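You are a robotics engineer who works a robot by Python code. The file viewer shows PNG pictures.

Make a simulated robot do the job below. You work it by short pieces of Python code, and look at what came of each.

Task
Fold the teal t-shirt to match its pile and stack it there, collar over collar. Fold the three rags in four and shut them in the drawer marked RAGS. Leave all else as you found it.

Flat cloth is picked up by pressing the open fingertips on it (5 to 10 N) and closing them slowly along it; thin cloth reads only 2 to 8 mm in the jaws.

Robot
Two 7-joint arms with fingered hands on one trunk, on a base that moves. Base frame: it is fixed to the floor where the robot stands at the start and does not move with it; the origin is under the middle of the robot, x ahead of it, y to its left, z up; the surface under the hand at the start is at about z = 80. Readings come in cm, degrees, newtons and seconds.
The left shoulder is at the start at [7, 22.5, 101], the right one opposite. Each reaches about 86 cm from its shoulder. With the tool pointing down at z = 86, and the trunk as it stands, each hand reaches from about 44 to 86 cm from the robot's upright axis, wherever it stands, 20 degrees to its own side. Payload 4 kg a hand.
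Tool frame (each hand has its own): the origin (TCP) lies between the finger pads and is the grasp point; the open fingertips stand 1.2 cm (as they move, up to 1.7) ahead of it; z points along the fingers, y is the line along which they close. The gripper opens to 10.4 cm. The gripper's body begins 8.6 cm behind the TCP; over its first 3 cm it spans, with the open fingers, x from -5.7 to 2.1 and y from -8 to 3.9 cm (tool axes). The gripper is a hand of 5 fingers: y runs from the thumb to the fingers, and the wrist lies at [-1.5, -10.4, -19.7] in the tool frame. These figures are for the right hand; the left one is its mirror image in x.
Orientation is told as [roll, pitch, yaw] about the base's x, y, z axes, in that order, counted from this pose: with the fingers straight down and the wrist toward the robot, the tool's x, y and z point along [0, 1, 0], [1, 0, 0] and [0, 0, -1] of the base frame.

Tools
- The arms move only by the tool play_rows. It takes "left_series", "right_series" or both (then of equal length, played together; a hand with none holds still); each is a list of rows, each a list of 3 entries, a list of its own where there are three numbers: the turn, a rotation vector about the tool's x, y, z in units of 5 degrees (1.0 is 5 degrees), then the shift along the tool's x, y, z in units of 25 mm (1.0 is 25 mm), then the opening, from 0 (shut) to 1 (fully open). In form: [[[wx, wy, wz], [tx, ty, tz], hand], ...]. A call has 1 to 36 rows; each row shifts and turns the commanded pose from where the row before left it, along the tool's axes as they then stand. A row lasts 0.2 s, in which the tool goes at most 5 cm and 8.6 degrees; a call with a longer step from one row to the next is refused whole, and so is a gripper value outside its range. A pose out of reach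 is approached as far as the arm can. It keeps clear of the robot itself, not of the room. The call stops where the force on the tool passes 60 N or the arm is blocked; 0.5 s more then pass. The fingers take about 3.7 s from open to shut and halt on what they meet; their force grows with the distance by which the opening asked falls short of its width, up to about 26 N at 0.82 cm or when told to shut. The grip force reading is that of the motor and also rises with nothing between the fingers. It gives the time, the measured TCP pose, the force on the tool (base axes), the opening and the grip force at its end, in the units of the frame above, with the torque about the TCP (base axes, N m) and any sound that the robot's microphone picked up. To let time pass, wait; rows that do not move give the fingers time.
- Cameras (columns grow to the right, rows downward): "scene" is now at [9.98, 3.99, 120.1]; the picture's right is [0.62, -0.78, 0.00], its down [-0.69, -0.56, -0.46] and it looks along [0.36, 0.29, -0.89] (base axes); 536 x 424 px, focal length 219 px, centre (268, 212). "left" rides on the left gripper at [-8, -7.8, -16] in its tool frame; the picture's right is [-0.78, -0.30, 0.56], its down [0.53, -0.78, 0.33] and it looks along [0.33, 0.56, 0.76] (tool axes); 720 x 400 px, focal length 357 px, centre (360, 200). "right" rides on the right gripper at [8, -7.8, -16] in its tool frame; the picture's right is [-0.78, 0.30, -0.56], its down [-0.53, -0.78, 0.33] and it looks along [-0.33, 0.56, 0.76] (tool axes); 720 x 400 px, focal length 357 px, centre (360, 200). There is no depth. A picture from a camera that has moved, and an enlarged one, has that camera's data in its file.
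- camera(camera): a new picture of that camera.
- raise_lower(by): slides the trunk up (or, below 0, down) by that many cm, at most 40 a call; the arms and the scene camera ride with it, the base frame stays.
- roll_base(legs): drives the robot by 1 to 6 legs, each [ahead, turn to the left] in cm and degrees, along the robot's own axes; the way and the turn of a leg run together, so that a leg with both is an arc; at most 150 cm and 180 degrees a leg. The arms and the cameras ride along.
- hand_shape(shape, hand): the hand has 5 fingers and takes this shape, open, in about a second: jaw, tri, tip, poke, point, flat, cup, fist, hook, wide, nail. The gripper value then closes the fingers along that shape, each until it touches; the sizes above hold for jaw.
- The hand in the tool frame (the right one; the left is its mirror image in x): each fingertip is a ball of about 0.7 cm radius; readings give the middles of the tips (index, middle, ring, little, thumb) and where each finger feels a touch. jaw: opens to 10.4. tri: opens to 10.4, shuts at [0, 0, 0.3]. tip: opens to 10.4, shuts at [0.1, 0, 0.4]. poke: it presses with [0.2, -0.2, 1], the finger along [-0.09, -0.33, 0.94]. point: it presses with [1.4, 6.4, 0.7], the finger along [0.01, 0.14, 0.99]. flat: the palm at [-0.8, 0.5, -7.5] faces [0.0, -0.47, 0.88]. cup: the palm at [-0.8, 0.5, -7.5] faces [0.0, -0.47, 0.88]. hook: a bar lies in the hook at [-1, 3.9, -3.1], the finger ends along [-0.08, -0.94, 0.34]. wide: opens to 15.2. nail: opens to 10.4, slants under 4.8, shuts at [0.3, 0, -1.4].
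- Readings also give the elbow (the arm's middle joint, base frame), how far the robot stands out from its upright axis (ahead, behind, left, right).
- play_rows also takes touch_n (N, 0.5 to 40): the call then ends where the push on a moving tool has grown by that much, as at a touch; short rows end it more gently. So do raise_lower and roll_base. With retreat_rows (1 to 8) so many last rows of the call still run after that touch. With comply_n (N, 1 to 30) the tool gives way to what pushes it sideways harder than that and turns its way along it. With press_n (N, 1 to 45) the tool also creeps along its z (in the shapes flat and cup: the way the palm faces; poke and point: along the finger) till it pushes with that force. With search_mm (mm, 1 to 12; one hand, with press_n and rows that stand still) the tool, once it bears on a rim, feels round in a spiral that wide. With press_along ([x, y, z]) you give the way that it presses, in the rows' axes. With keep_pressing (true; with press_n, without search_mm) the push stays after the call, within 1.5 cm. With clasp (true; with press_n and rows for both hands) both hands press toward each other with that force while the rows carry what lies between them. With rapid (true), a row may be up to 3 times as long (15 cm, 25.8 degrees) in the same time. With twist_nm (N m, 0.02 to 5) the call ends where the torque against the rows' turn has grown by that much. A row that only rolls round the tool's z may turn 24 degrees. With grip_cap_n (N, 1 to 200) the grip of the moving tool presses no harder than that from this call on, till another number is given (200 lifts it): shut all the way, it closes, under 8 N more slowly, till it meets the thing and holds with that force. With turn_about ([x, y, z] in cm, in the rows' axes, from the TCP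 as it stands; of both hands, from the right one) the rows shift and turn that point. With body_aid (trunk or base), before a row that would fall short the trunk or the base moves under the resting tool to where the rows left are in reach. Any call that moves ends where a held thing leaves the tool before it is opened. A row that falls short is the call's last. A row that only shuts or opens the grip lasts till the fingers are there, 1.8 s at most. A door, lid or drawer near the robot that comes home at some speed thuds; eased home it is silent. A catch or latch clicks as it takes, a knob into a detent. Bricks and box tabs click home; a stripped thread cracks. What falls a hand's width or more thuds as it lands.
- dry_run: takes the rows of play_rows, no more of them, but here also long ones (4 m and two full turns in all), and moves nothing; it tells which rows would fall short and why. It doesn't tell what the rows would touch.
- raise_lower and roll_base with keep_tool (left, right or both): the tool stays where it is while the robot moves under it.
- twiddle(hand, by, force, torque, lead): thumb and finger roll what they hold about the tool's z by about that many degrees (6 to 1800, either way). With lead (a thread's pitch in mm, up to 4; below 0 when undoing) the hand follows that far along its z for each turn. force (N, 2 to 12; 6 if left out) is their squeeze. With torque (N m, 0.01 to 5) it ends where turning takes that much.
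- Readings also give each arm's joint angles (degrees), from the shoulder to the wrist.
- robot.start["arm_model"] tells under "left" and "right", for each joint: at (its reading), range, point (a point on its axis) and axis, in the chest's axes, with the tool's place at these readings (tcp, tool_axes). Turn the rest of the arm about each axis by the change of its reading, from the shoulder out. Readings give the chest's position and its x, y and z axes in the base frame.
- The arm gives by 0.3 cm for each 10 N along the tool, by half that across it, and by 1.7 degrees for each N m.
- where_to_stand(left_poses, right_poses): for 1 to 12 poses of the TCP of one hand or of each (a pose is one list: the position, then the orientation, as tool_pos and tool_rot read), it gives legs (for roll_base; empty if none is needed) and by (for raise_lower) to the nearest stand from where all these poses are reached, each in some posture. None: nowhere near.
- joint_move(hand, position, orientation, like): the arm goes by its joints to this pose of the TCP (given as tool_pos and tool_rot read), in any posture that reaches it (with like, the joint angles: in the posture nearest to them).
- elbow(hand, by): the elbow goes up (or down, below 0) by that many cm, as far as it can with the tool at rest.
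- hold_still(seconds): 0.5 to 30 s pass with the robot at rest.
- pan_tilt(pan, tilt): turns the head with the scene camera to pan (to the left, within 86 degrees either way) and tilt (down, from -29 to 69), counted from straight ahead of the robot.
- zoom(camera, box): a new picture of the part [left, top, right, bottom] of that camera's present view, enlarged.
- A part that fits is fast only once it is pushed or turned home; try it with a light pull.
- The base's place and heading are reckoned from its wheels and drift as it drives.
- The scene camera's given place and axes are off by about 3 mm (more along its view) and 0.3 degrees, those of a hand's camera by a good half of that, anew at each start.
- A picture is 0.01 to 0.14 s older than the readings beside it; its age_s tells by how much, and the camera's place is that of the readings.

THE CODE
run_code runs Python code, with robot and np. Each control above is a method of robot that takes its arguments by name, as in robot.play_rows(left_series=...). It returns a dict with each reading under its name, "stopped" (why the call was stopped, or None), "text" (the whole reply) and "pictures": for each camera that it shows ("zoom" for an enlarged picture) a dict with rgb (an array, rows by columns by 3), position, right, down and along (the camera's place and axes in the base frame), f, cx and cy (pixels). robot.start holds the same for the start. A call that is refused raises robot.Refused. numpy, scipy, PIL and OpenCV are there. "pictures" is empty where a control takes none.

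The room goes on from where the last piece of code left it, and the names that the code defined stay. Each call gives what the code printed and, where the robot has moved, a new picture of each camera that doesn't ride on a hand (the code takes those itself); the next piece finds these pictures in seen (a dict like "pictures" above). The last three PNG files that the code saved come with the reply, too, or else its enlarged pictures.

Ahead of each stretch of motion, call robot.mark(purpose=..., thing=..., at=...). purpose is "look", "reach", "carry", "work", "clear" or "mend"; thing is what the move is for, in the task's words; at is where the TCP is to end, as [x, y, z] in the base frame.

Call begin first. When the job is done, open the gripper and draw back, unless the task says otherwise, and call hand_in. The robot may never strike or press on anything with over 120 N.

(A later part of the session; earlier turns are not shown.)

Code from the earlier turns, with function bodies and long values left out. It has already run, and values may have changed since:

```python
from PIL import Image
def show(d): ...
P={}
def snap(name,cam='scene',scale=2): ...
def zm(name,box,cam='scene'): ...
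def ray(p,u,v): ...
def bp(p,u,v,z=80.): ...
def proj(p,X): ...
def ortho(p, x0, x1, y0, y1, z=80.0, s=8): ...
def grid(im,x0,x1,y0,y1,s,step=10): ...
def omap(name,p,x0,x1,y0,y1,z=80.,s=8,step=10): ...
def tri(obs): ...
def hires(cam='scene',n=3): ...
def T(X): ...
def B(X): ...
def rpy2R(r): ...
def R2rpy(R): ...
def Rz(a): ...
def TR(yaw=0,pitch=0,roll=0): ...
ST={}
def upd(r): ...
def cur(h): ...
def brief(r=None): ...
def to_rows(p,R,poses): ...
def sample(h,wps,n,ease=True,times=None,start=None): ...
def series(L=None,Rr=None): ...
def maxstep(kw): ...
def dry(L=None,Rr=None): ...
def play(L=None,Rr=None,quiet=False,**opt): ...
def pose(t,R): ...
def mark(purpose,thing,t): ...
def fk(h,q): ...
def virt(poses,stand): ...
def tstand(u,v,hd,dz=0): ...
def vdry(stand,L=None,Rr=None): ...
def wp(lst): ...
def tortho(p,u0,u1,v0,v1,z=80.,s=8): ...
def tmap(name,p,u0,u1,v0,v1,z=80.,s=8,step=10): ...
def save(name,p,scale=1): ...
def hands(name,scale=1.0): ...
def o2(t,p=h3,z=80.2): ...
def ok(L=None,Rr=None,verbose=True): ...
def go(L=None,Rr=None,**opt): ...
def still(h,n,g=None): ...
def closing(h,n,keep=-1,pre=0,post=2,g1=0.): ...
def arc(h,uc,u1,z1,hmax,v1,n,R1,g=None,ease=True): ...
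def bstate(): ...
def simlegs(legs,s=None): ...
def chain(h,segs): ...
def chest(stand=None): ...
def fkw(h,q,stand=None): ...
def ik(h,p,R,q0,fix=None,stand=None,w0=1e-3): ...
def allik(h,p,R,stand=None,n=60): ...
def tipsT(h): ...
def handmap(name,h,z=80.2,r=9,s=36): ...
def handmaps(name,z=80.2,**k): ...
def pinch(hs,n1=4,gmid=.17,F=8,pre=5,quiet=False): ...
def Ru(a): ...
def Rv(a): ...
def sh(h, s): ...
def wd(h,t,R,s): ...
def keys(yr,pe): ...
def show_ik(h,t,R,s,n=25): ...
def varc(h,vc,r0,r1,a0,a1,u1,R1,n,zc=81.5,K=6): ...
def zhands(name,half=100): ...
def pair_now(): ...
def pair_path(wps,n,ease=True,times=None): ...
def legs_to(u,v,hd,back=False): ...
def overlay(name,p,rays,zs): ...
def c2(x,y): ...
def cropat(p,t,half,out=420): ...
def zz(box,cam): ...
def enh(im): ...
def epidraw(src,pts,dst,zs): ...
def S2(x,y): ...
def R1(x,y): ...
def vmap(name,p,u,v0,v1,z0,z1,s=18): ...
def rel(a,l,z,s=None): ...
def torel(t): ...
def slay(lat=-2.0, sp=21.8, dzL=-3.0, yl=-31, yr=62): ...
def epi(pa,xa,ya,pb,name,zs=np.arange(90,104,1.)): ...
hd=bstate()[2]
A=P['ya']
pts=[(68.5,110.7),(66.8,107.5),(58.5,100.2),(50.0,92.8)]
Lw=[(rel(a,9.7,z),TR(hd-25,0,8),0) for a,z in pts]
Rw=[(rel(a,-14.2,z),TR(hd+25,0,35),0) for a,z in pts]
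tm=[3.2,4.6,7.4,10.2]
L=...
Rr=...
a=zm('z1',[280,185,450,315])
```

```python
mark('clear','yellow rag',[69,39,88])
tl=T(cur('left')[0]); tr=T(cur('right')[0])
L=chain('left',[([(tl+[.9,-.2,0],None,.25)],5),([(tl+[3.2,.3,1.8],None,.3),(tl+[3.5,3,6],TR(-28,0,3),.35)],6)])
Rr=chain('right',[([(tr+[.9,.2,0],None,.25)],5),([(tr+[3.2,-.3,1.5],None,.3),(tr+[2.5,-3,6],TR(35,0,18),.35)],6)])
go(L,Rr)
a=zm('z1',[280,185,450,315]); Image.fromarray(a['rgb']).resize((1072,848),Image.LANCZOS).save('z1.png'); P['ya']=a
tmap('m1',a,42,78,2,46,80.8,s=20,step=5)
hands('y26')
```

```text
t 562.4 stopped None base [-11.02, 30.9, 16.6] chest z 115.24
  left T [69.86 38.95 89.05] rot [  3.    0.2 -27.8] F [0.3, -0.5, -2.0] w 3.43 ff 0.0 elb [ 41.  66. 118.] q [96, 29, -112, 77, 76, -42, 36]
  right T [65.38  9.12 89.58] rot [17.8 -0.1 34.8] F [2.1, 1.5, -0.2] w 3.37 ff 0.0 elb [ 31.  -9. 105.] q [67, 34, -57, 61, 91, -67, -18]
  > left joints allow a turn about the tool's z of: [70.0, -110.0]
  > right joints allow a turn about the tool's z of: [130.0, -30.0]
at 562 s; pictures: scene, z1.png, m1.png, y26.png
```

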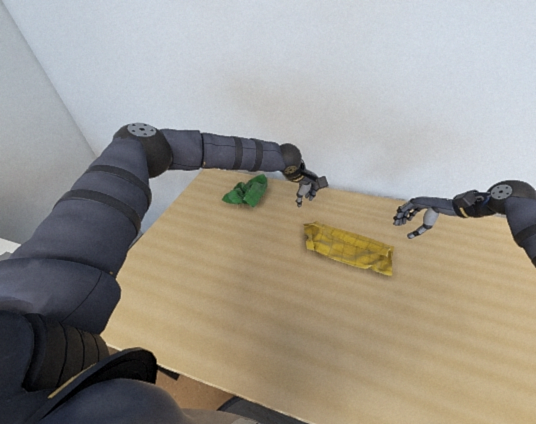

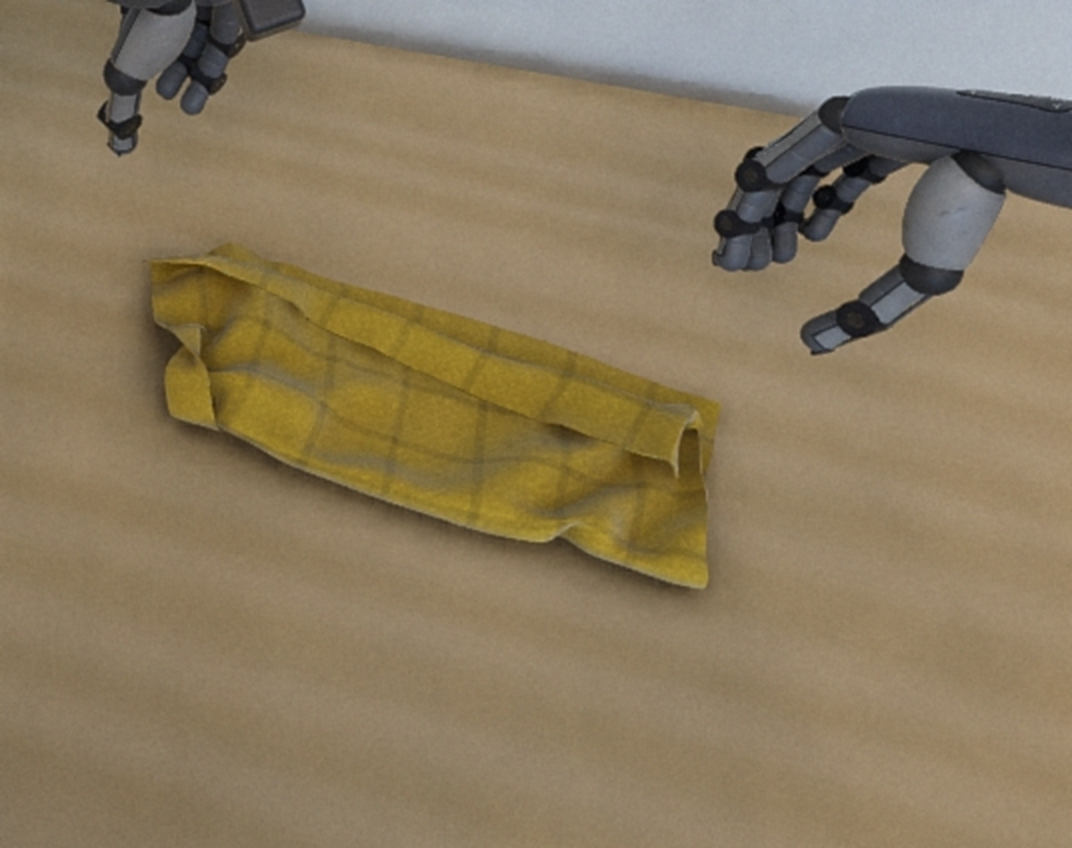

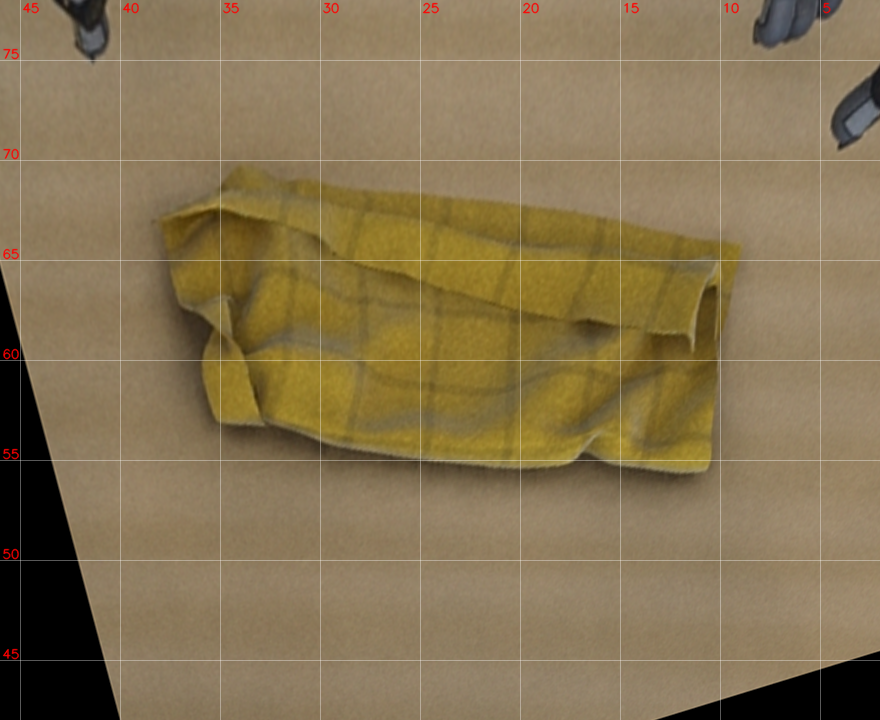

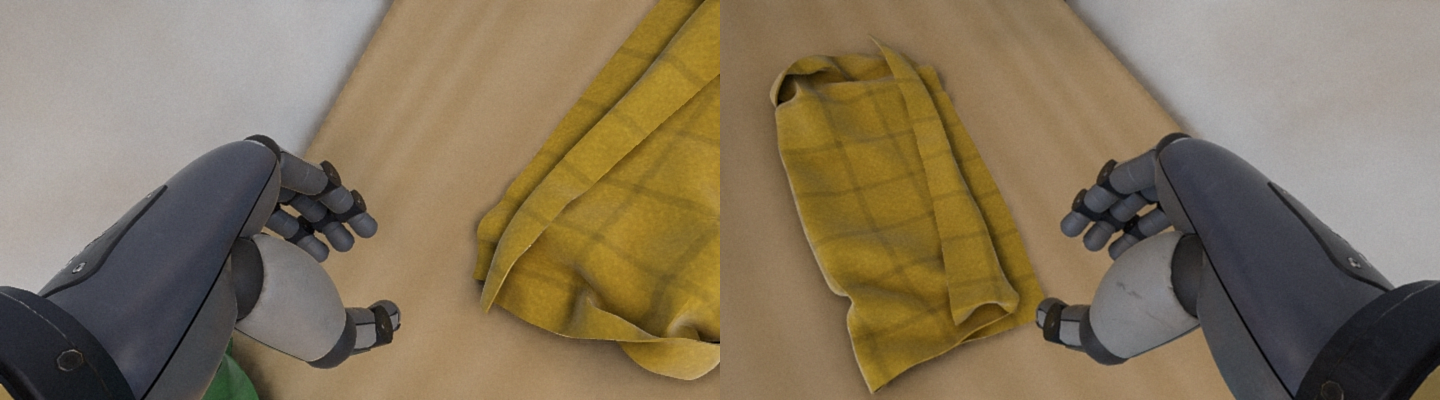

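```python
a=zm('z1',[295,212,405,285]); Image.fromarray(a['rgb']).resize((1072,848),Image.LANCZOS).save('z1.png'); P['ya']=a
b=zz([30,20,350,400],'right'); Image.fromarray(b['rgb']).resize((1440,800),Image.LANCZOS).save('h2.png'); P['yb']=b
c=zz([450,130,720,400],'left'); Image.fromarray(c['rgb']).resize((1440,800),Image.LANCZOS).save('h3.png'); P['yc']=c
show_ik('right',[60.5,12,81.2],TR(-98,1),None)
show_ik('right',[62.5,32,83.5],TR(-98,35),None)
show_ik('right',[61.5,25,81.2],TR(-98,0),None)
```

```text
right [60.5, 12, 81.2]
     [ 46. -14. -13.  57. 141. 115. -82.] [31. 16. 95.]
     [  46.  -20.   -0.   57.  -53. -110.   92.] [30. 19. 95.]
     [ 46. -23.   5.  57. 121. 107. -89.] [30. 20. 95.]
     [  68.    9.  -75.   57.   39. -115.  134.] [ 36.   4. 103.]
     [  94.    2. -133.   57.   96.  -88.  145.] [ 39.   7. 116.]
     [  98.   -2. -143.   57.  -74.   83.  -36.] [ 39.   9. 118.]
right [62.5, 32, 83.5]
right [61.5, 25, 81.2]
     [ 61. -23. -29.  28. 164. 112. -60.] [ 34.  21. 102.]
     [  64.  -20.  -43.   28.   -0. -112.  124.] [ 35.  20. 103.]
     [  68.  -17.  -63.   28.   24. -111.  130.] [ 36.  18. 104.]
     [  71.  -16.  -76.   28. -141.  109.  -47.] [ 36.  18. 106.]
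     [  73.  -16.  -82.   28.   45. -108.  135.] [ 37.  18. 106.]
     [  83.  -18. -122.   28.   89.  -98.  139.] [ 37.  19. 110.]
     [  88.  -22. -145.   28.  -66.   92.  -42.] [ 37.  20. 112.]
at 562 s; pictures: z1.png, h2.png, h3.png
```

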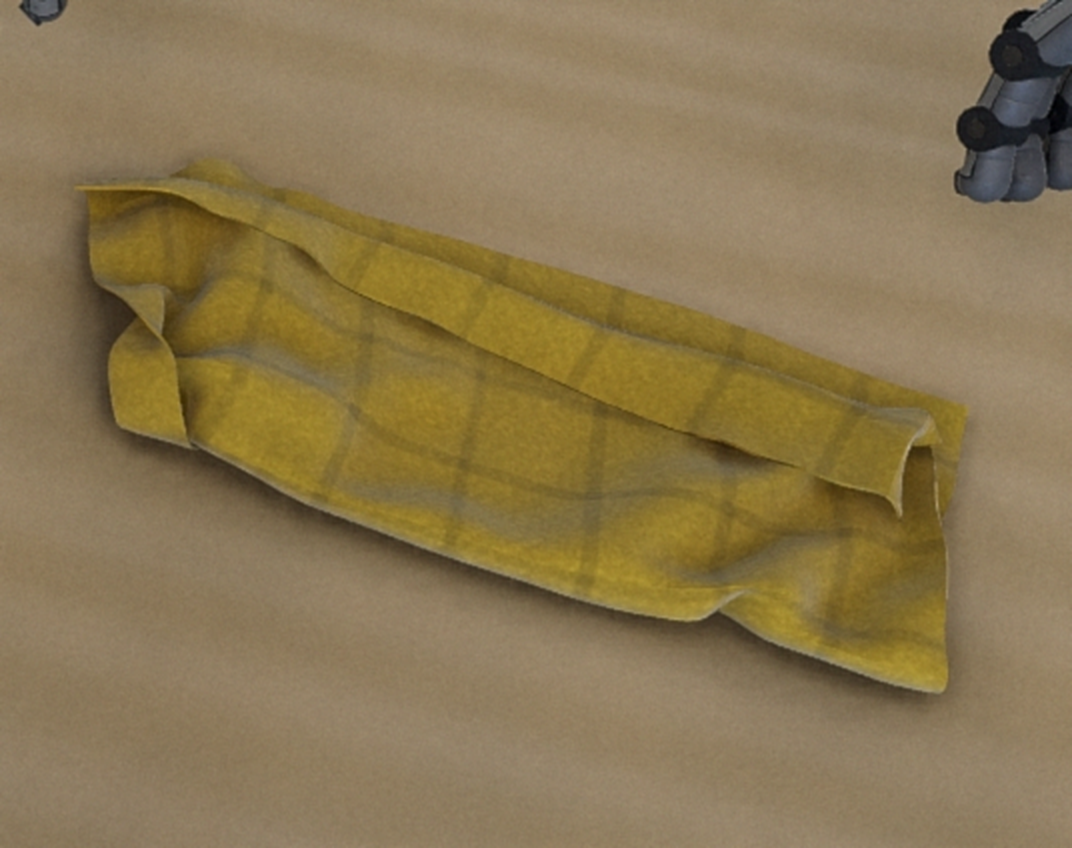

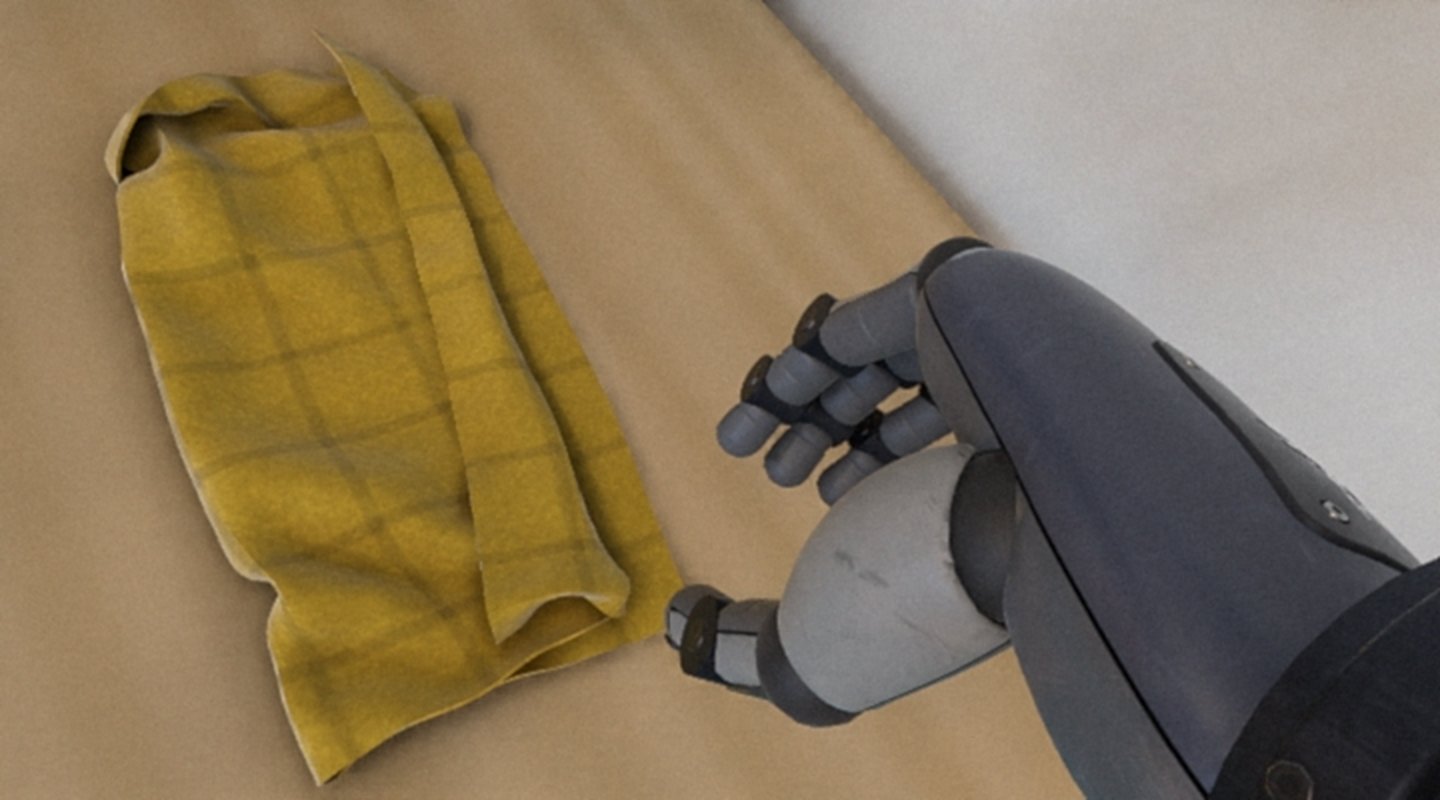

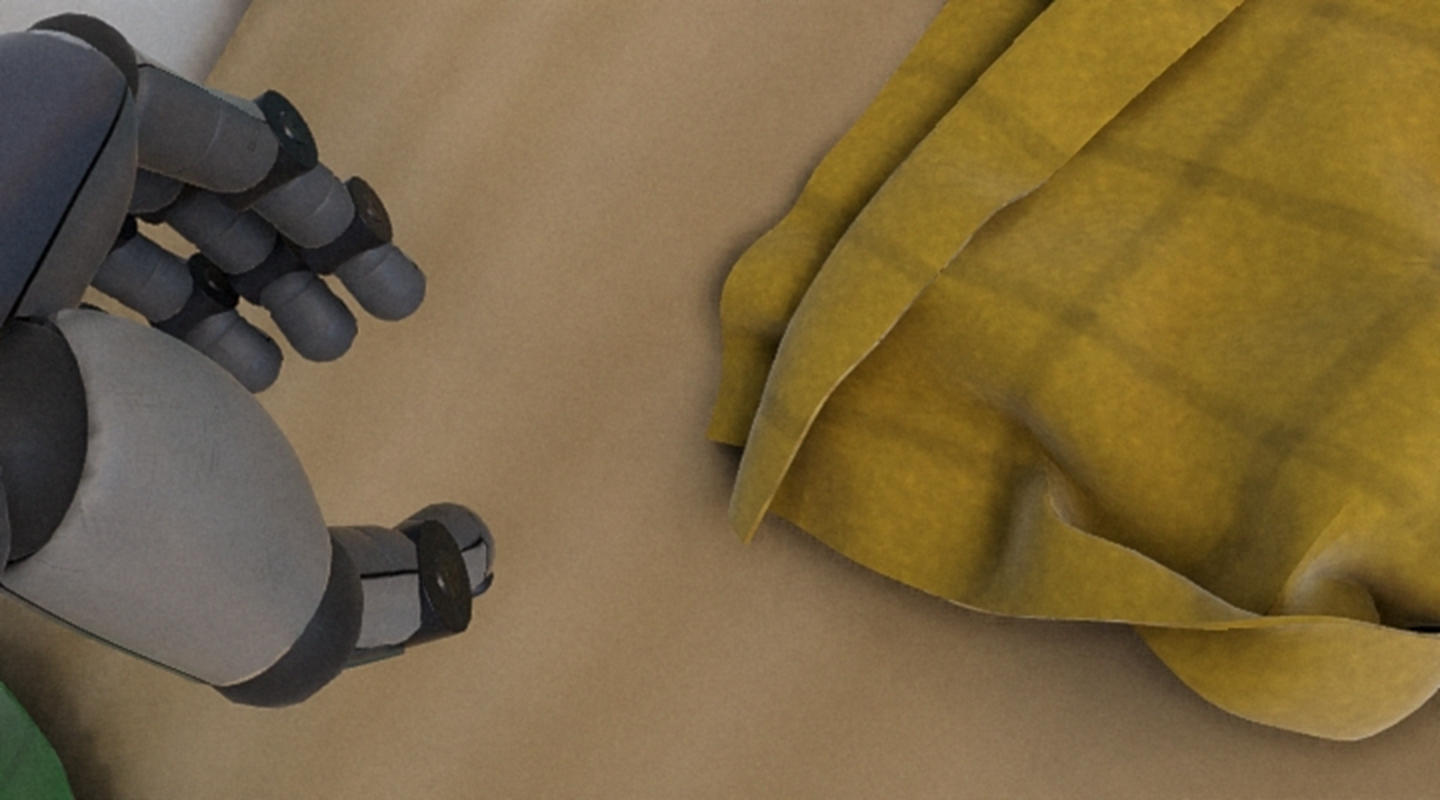

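```python
A,Bb,C=P['ya'],P['yb'],P['yc']
for nm,o in dict(Ltip=[(A,77,187),(Bb,312,30),(C,748,545)],l1=[(A,250,228),(Bb,372,128),(C,940,270)],l2=[(A,350,290),(Bb,404,215),(C,1065,163)],l3=[(A,460,337),(Bb,425,305)],l4=[(A,577,393),(Bb,447,385)],l5=[(A,695,440),(Bb,466,468)],l6=[(A,822,475),(Bb,483,562)],Rtip=[(A,900,517),(Bb,496,645)],Rfold=[(A,940,440),(Bb,622,612)],kink=[(A,162,287),(Bb,235,95),(C,1065,520)],curl=[(A,195,447),(Bb,120,180)],ll=[(Bb,418,95),(C,708,438)],rc=[(A,945,690),(Bb,322,785)]).items():
    X,e=tri([(p,x/2,y/2) for p,x,y in o]); print(nm,T(X).round(2),np.round(e).tolist())
```

```text
Ltip [65.59 38.2  81.85] [[0.0, 3.0], [2.0, -3.0], [3.0, 1.0]]
l1 [65.33 31.82 82.08] [[6.0, 3.0], [2.0, -3.0], [-1.0, 8.0]]
l2 [64.9  28.35 80.6 ] [[2.0, 2.0], [2.0, -3.0], [2.0, 3.0]]
l3 [63.93 24.5  80.16] [[3.0, 7.0], [2.0, -6.0]]
l4 [62.91 20.73 80.13] [[2.0, 4.0], [1.0, -4.0]]
l5 [61.85 17.17 80.49] [[2.0, 3.0], [1.0, -3.0]]
l6 [60.69 13.65 81.5 ] [[3.0, 4.0], [1.0, -5.0]]
Rtip [59.89 11.25 81.27] [[5.0, 5.0], [1.0, -7.0]]
Rfold [63.68  9.83 81.04] [[3.0, 3.0], [1.0, -4.0]]
kink [61.37 34.54 82.5 ] [[2.0, 4.0], [2.0, -3.0], [1.0, 3.0]]
curl [56.45 32.66 81.25] [[0.0, 0.0], [0.0, -0.0]]
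ll [69.22 37.28 77.68] [[-1.0, 0.0], [-1.0, -1.0]]
rc [54.28 10.45 81.02] [[4.0, 4.0], [1.0, -6.0]]
at 562 s; pictures: none, as the robot has not moved
```

```python
RL,RR=TR(-25,22),TR(22,22)
def th(t,R,half=3.9): return list(T(B(t)+R[:,1]*half-R[:,2]*.3))
mark('work','yellow rag',th([70,33,82.3],RL))
L=sample('left',[(th([63.5,34,86],RL),RL,.6),(th([63.2,33,81.5],RL),RL,.6)],9)
Rr=sample('right',[(th([58.8,12,86],RR),RR,.6),(th([58.5,12.8,81.5],RR),RR,.6)],9)
L2=L+sample('left',[(th([70.5,32.5,82.3],RL),RL,.6)],6,start=L[-1]); R2=Rr+sample('right',[(th([67.5,12,82.3],RR),RR,.6)],6,start=Rr[-1])
print(ok(L2,R2))
go(L,Rr)
a=zm('z1',[295,205,415,290]); Image.fromarray(a['rgb']).resize((1072,848),Image.LANCZOS).save('z1.png')
hands('y27'); print(tipsT('left')[4],tipsT('right')[4])
```

```text
True
t 564.8 stopped None base [-11.02, 30.9, 16.6] chest z 115.2
  left T [66.35 31.49 83.26] rot [  0.1 -22.  -25.1] F [0.8, 1.0, 0.7] w 6.35 ff 0.1 elb [ 40.  67. 109.] q [78, 30, -104, 91, 13, -42, 85]
  right T [61.7  14.07 83.24] rot [  0.1 -21.7  22.4] F [0.1, 1.8, 0.3] w 6.37 ff 0.1 elb [ 22. -13.  98.] q [44, 43, -58, 99, 31, -38, 32]
  > left joints allow a turn about the tool's z of: [150.0, -160.0]
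  > right joints allow a turn about the tool's z of: [130.0, -20.0]
[63.17 32.91 81.58] [58.46 12.7  81.53]
at 565 s; pictures: scene, z1.png, y27.png
```

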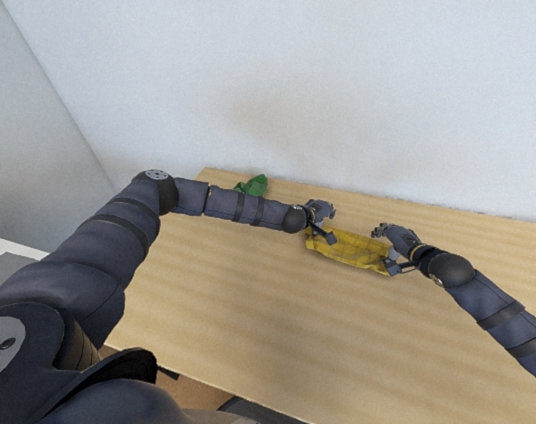

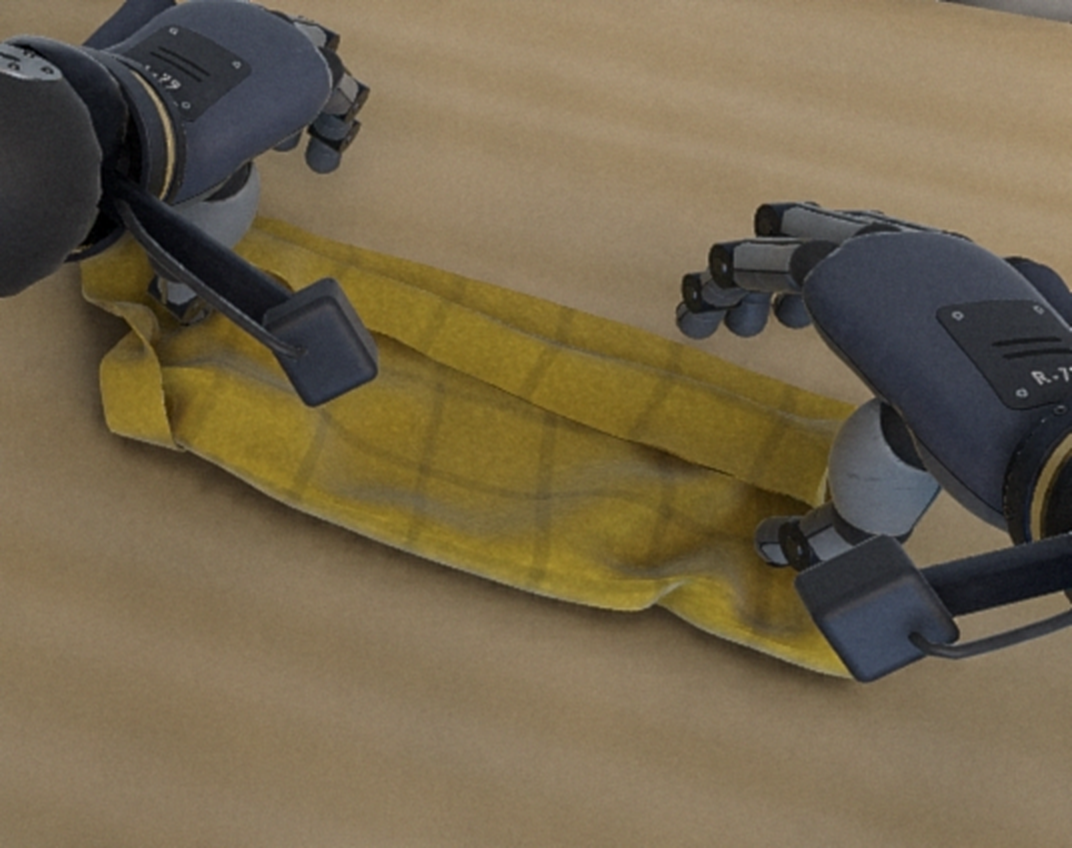

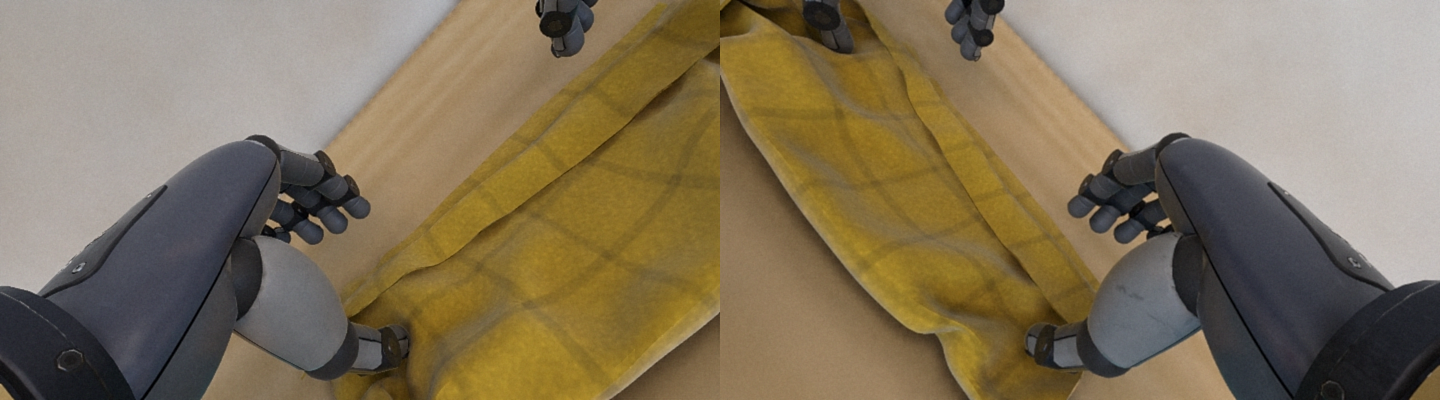

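```python
L=sample('left',[(th([66.6,32.6,81.4],RL),RL,.6),(th([68.2,32.4,81.9],RL),RL,.6)],7)
Rr=sample('right',[(th([62.6,12.4,81.3],RR),RR,.6),(th([64.4,12.2,81.9],RR),RR,.6)],7)
go(L,Rr)
a=zm('z1',[295,205,415,290]); Image.fromarray(a['rgb']).resize((1072,848),Image.LANCZOS).save('z1.png')
hands('y27'); print(tipsT('left')[4],tipsT('right')[4])
```

```text
t 566.5 stopped None base [-11.02, 30.9, 16.6] chest z 115.2
  left T [71.39 30.91 83.59] rot [  0.1 -21.9 -25.1] F [-0.6, 0.9, -1.3] w 6.39 ff 0.0 elb [ 41.  64. 109.] q [79, 25, -104, 78, 20, -34, 80]
  right T [67.61 13.55 83.63] rot [  0.2 -22.1  22. ] F [0.7, 0.4, 0.5] w 6.37 ff 0.1 elb [ 26. -11.  99.] q [51, 37, -61, 85, 40, -34, 24]
  > left joints allow a turn about the tool's z of: [90.0, -120.0]
  > right joints allow a turn about the tool's z of: [170.0, -10.0]
[68.2  32.33 81.92] [64.38 12.21 81.89]
at 567 s; pictures: scene, z1.png, y27.png
```

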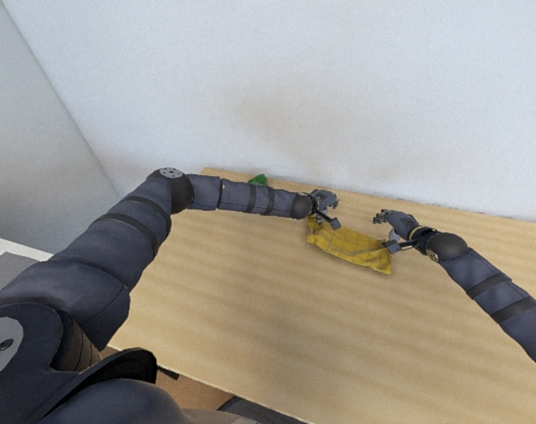

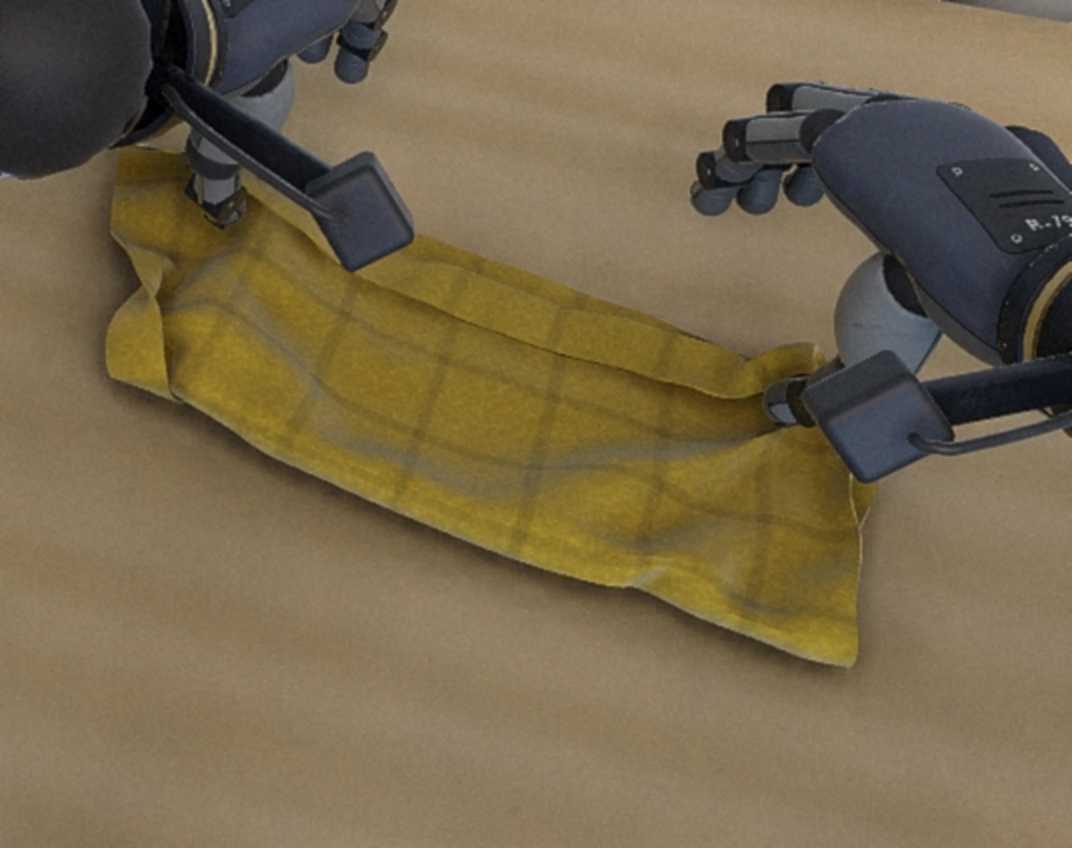

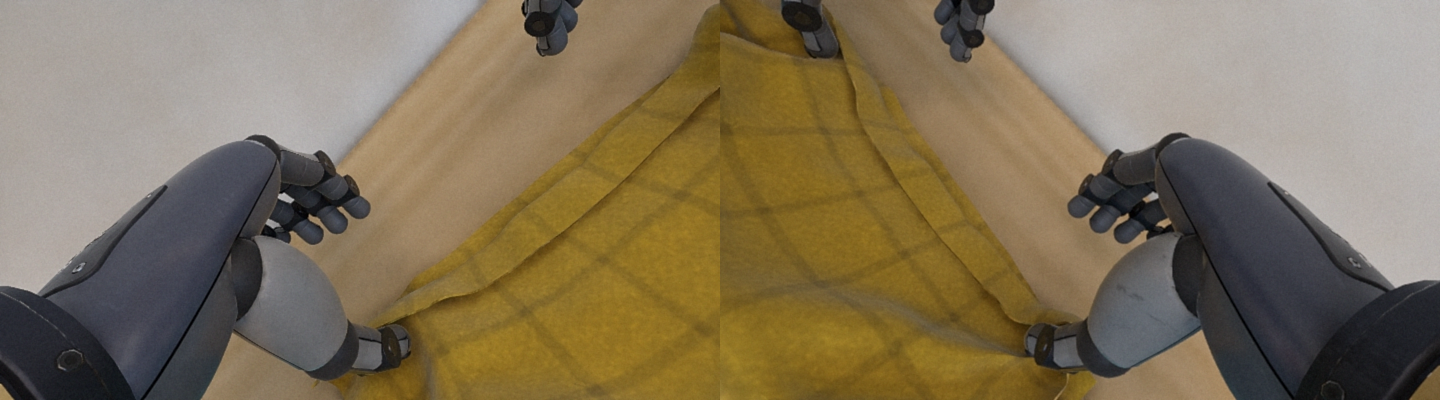

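```python
L=sample('left',[(th([69.6,32.3,83.0],RL),RL,.6),(th([72.0,32.4,83.6],RL),RL,.6),(th([73.5,33.5,87],RL),RL,.6)],8)
Rr=sample('right',[(th([65.8,12.1,83.0],RR),RR,.6),(th([68.2,11.8,83.6],RR),RR,.6),(th([69.5,11,87],RR),RR,.6)],8)
go(L,Rr)
a=zm('z1',[295,200,415,290]); Image.fromarray(a['rgb']).resize((1072,848),Image.LANCZOS).save('z1.png'); P['ya']=a
tmap('m1',a,48,80,2,44,80.8,s=22,step=5)
hands('y28')
```

```text
t 568.8 stopped None base [-11.02, 30.9, 16.6] chest z 115.2
  left T [76.63 32.1  88.69] rot [  0.1 -22.  -25.1] F [-0.6, -0.8, -0.1] w 6.39 ff 0.1 elb [ 42.  62. 114.] q [88, 22, -110, 68, 37, -26, 71]
  right T [72.75 12.24 88.85] rot [ -0.3 -22.   22.1] F [0.8, 1.2, -0.2] w 6.37 ff 0.0 elb [ 30.  -9. 102.] q [61, 34, -62, 75, 53, -35, 13]
  > left joints allow a turn about the tool's z of: [70.0, -100.0]
  > right joints allow a turn about the tool's z of: [130.0, -10.0]
at 569 s; pictures: scene, z1.png, m1.png, y28.png
```

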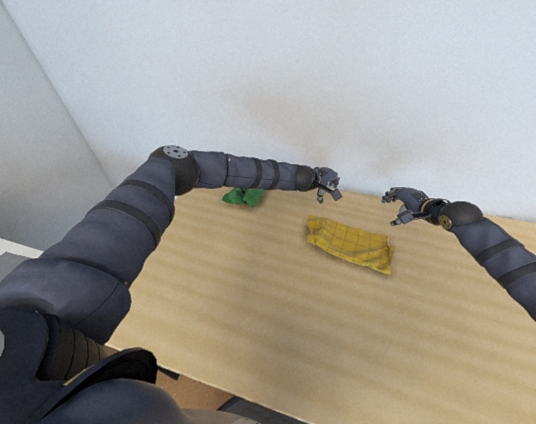

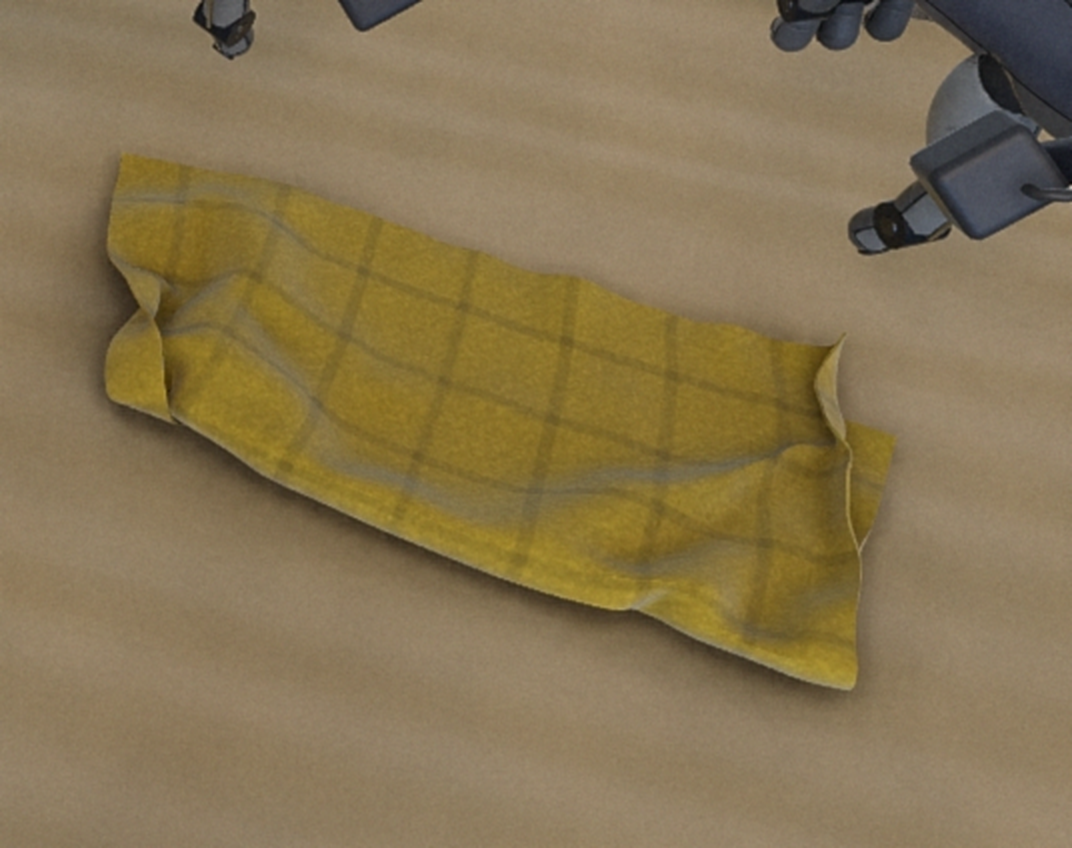

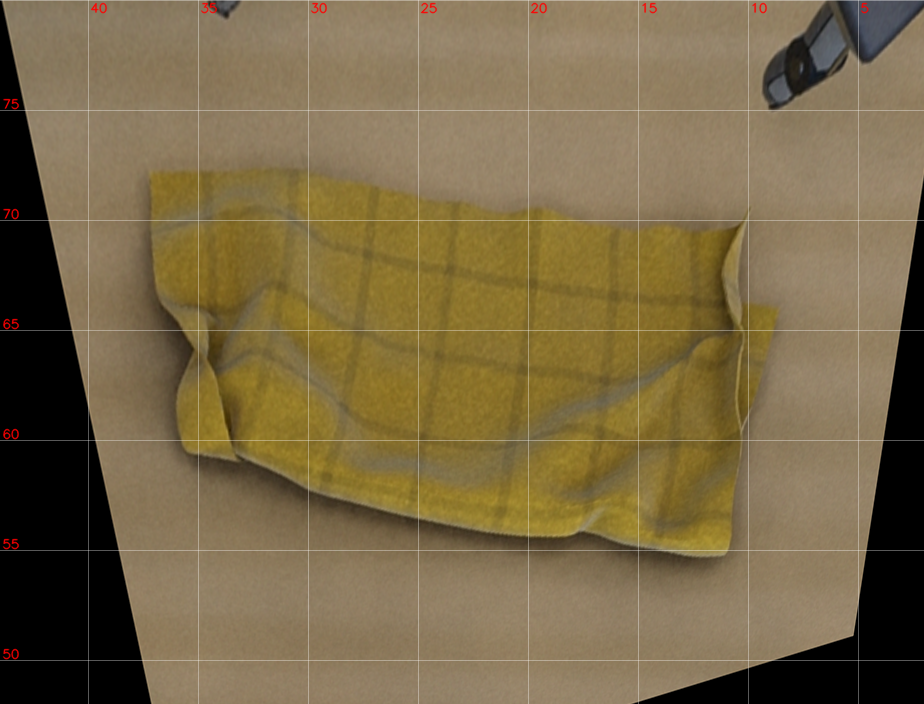

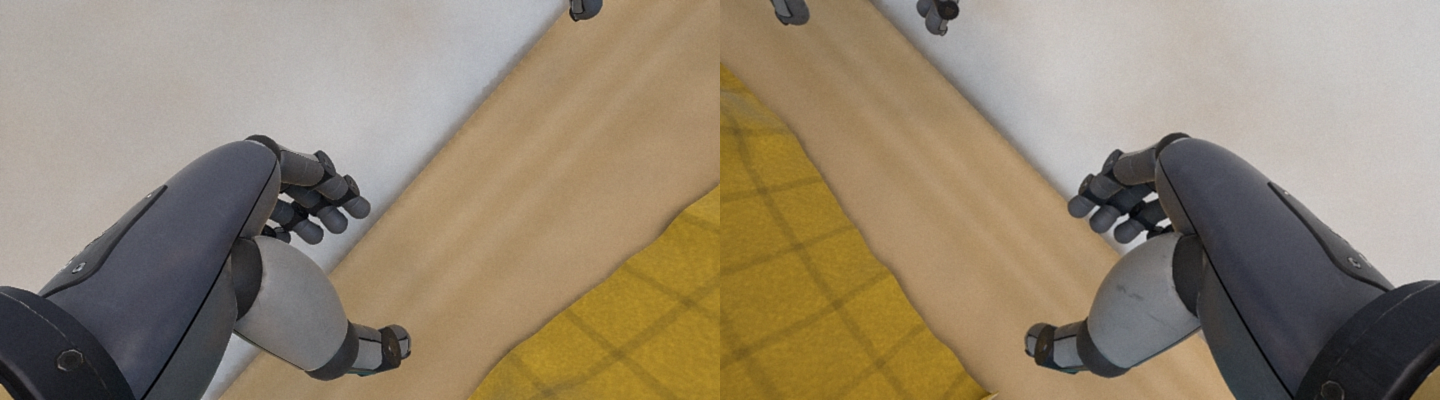

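```python
mark('reach','yellow rag',[64.3,34.2,81.3])
L=sample('left',[([72,42,94],TR(-25,15),.55),([61,56,96],TR(-35,5),.48)],14); L=L+[L[-1]]*4
Rr=sample('right',[([70,16,91],TR(45,14),.55),([65,31,88],TR(78,2),.5),([64.2,34.2,84.0],TR(82,1),.5)],18,times=[1,2.4,3])
# look ahead: press and fold
st=Rr[-1]; R2=Rr+sample('right',[([64.2,34.2,80.6],TR(82,1),.5)],2,start=st)
R3=R2+sample('right',[([63.5,31,88],TR(82,5),.5),([62.6,23.5,92],TR(82,14),.5),([61.8,16,89],TR(82,28),.5),([61.3,13,83.6],TR(82,38),.5)],16,start=R2[-1])
print(ok(L+[L[-1]]*18,R3))
go(L,Rr)
handmap('h1','right',80.8)
a=zm('z1',[280,200,370,270]); Image.fromarray(a['rgb']).resize((1072,848),Image.LANCZOS).save('z1.png')
hands('y29')
```

```text
True
t 573.3 stopped None base [-11.02, 30.9, 16.6] chest z 115.21
  left T [61.03 55.97 95.99] rot [ -0.3  -4.9 -34.9] F [-1.1, -0.6, -0.6] w 4.98 ff 0.0 elb [ 27.  82. 120.] q [113, 64, -120, 102, 93, -37, 7]
  right T [64.27 34.23 83.93] rot [ 0.1 -1.2 81.6] F [0.4, 1.2, 0.7] w 5.19 ff 0.1 elb [ 37.   8. 105.] q [71, 2, -69, 42, 93, -65, -56]
  > left joints allow a turn about the tool's z of: [160.0, -170.0]
  > right joints allow a turn about the tool's z of: [140.0, -10.0]
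at 573 s; pictures: scene, h1.png, z1.png, y29.png
```

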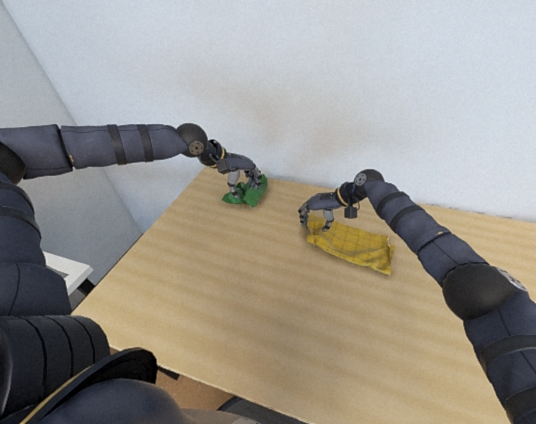

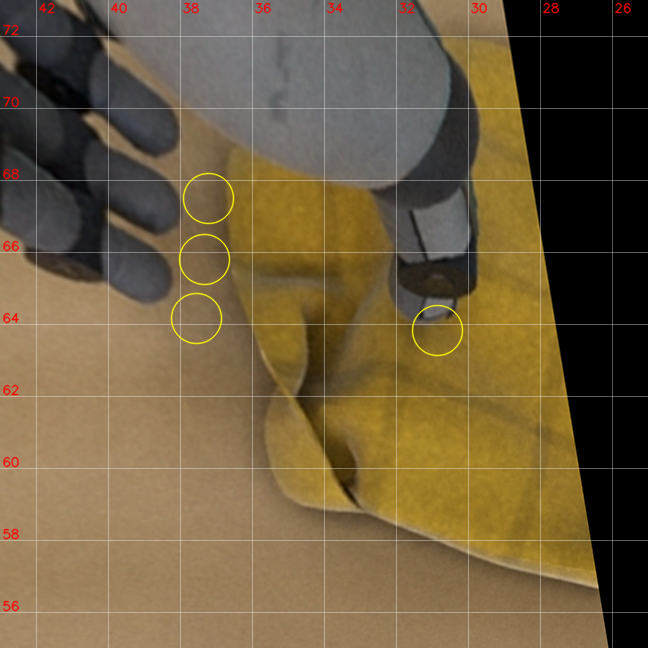

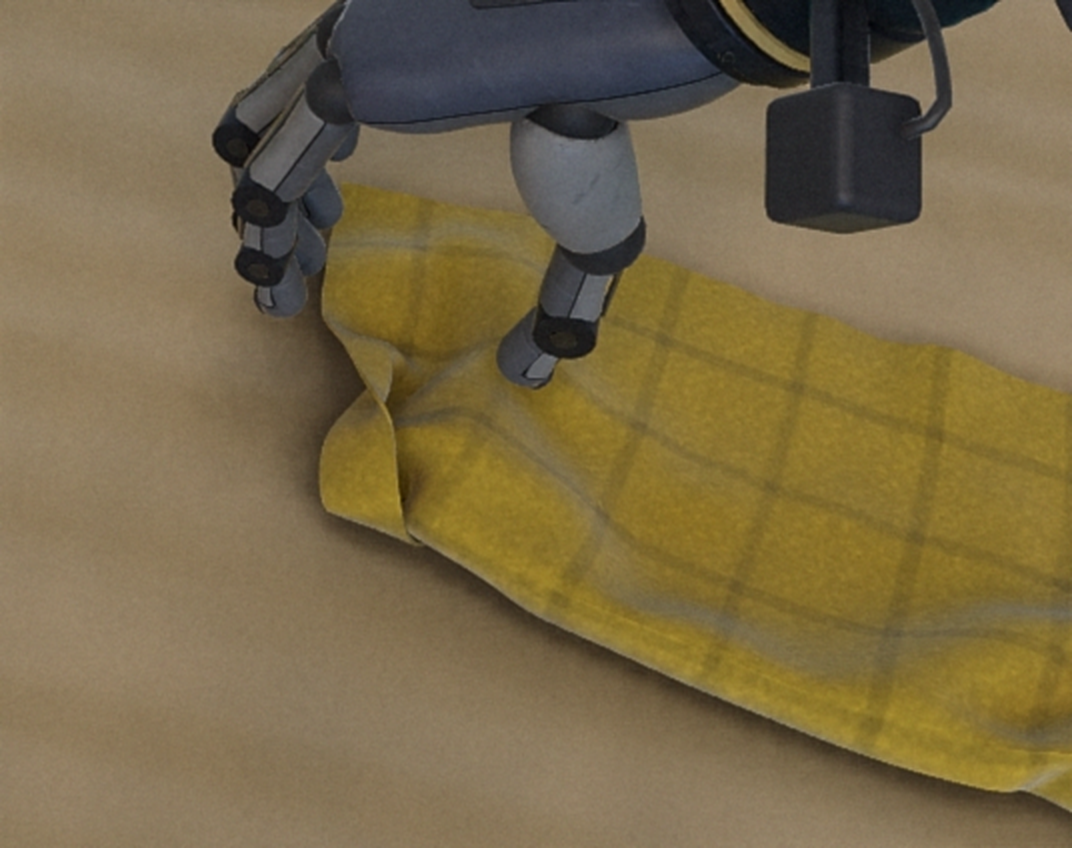

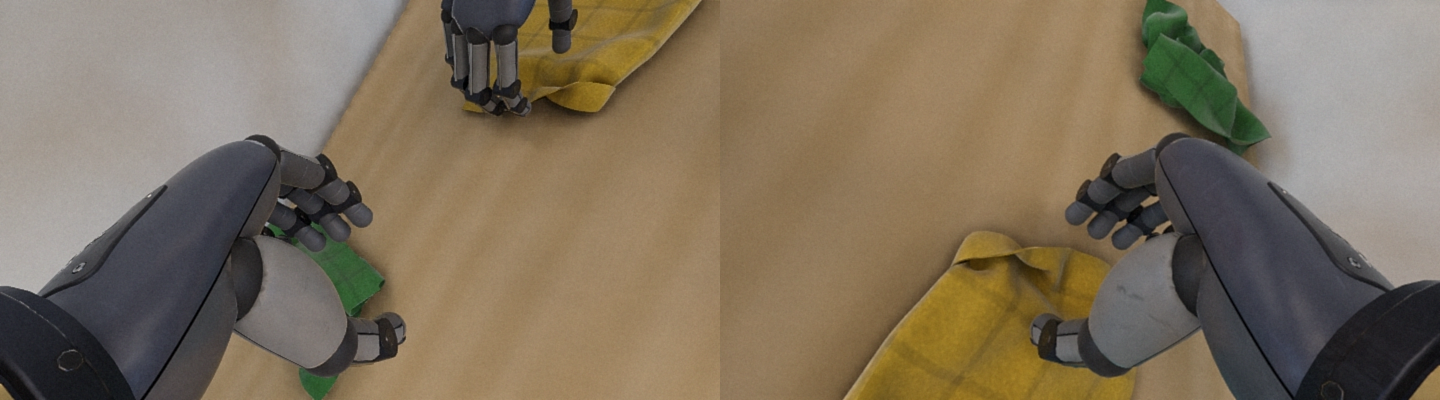

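```python
Rr=sample('right',[([64.1,33.8,82.1],TR(82,1),.55)],2)
go(None,Rr,quiet=True)
play(None,still('right',5),press_n=9,keep_pressing=True,quiet=True)
print(T(cur('right')[0]),ST['right_force'],ST['right_fingertips'])
play(None,closing('right',5,0,post=0,g1=.27),press_n=9,keep_pressing=True,quiet=True)
print(T(cur('right')[0]),ST['right_force'],ST['right_fingertips'])
a=zz([250,170,430,370],'right'); b=zz([430,0,650,150],'left')
Image.fromarray(np.hstack([a['rgb'],b['rgb']])).save('h2.png')
```

```text
[64.12 33.8  81.25] [0.0, 1.7, 7.1] [[0.63, 3.49, 0.38], [-1.06, 3.61, 0.4], [-2.68, 3.61, 0.02], [-4.25, 3.74, -1.18], [-0.02, -3.62, 0.34]]
[64.12 33.97 81.04] [0.7, 2.1, 10.2] [[0.6, 1.4, 0.28], [-1.06, 1.61, 0.3], [-2.72, 1.3, 0.01], [-4.33, 1.44, -1.25], [0.14, -0.68, 0.02]]
at 579 s; pictures: scene, h2.png
```

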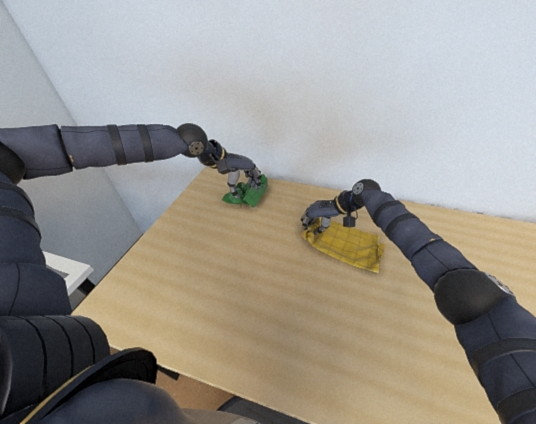

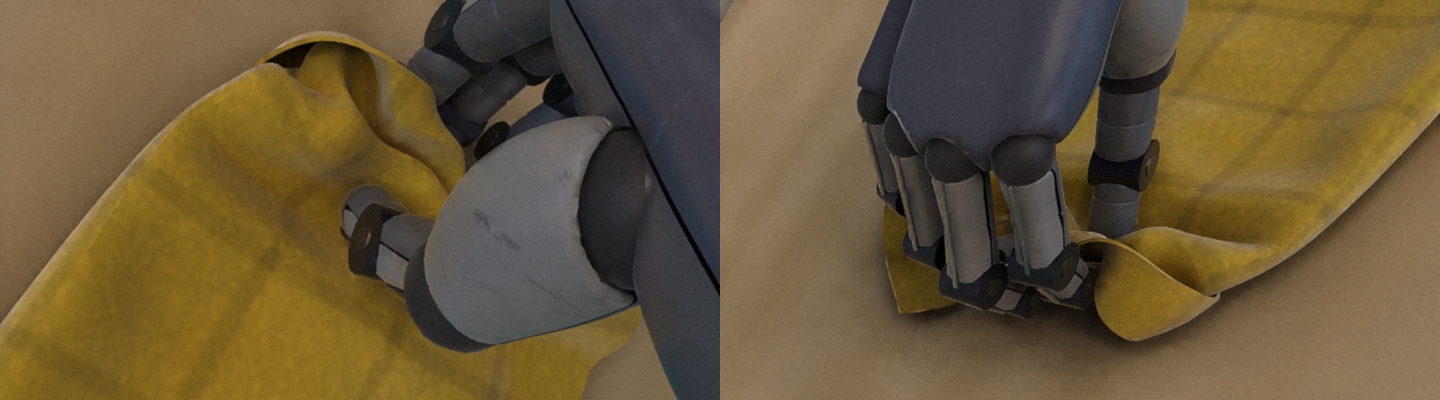

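```python
play(None,closing('right',3,0,post=2,g1=0),press_n=9,quiet=True)
print(T(cur('right')[0]),ST['right_force'],ST['right_fingertips'],ST['right_gripper_width'])
a=zz([250,170,430,370],'right'); b=zz([430,0,650,150],'left')
Image.fromarray(np.hstack([a['rgb'],b['rgb']])).save('h2.png')
a=zm('z1',[290,195,410,285]); tmap('m1',a,48,80,5,44,80.8,s=22,step=5)
```

```text
[64.1  33.84 81.09] [0.2, 0.5, 8.3] [[0.66, 1.17, 0.29], [-0.97, 1.06, 0.25], [-2.7, 0.84, 0.09], [-4.3, 0.91, -1.24], [0.12, -0.42, -0.02]] 0.81
at 581 s; pictures: scene, h2.png, z1.png, m1.png
```

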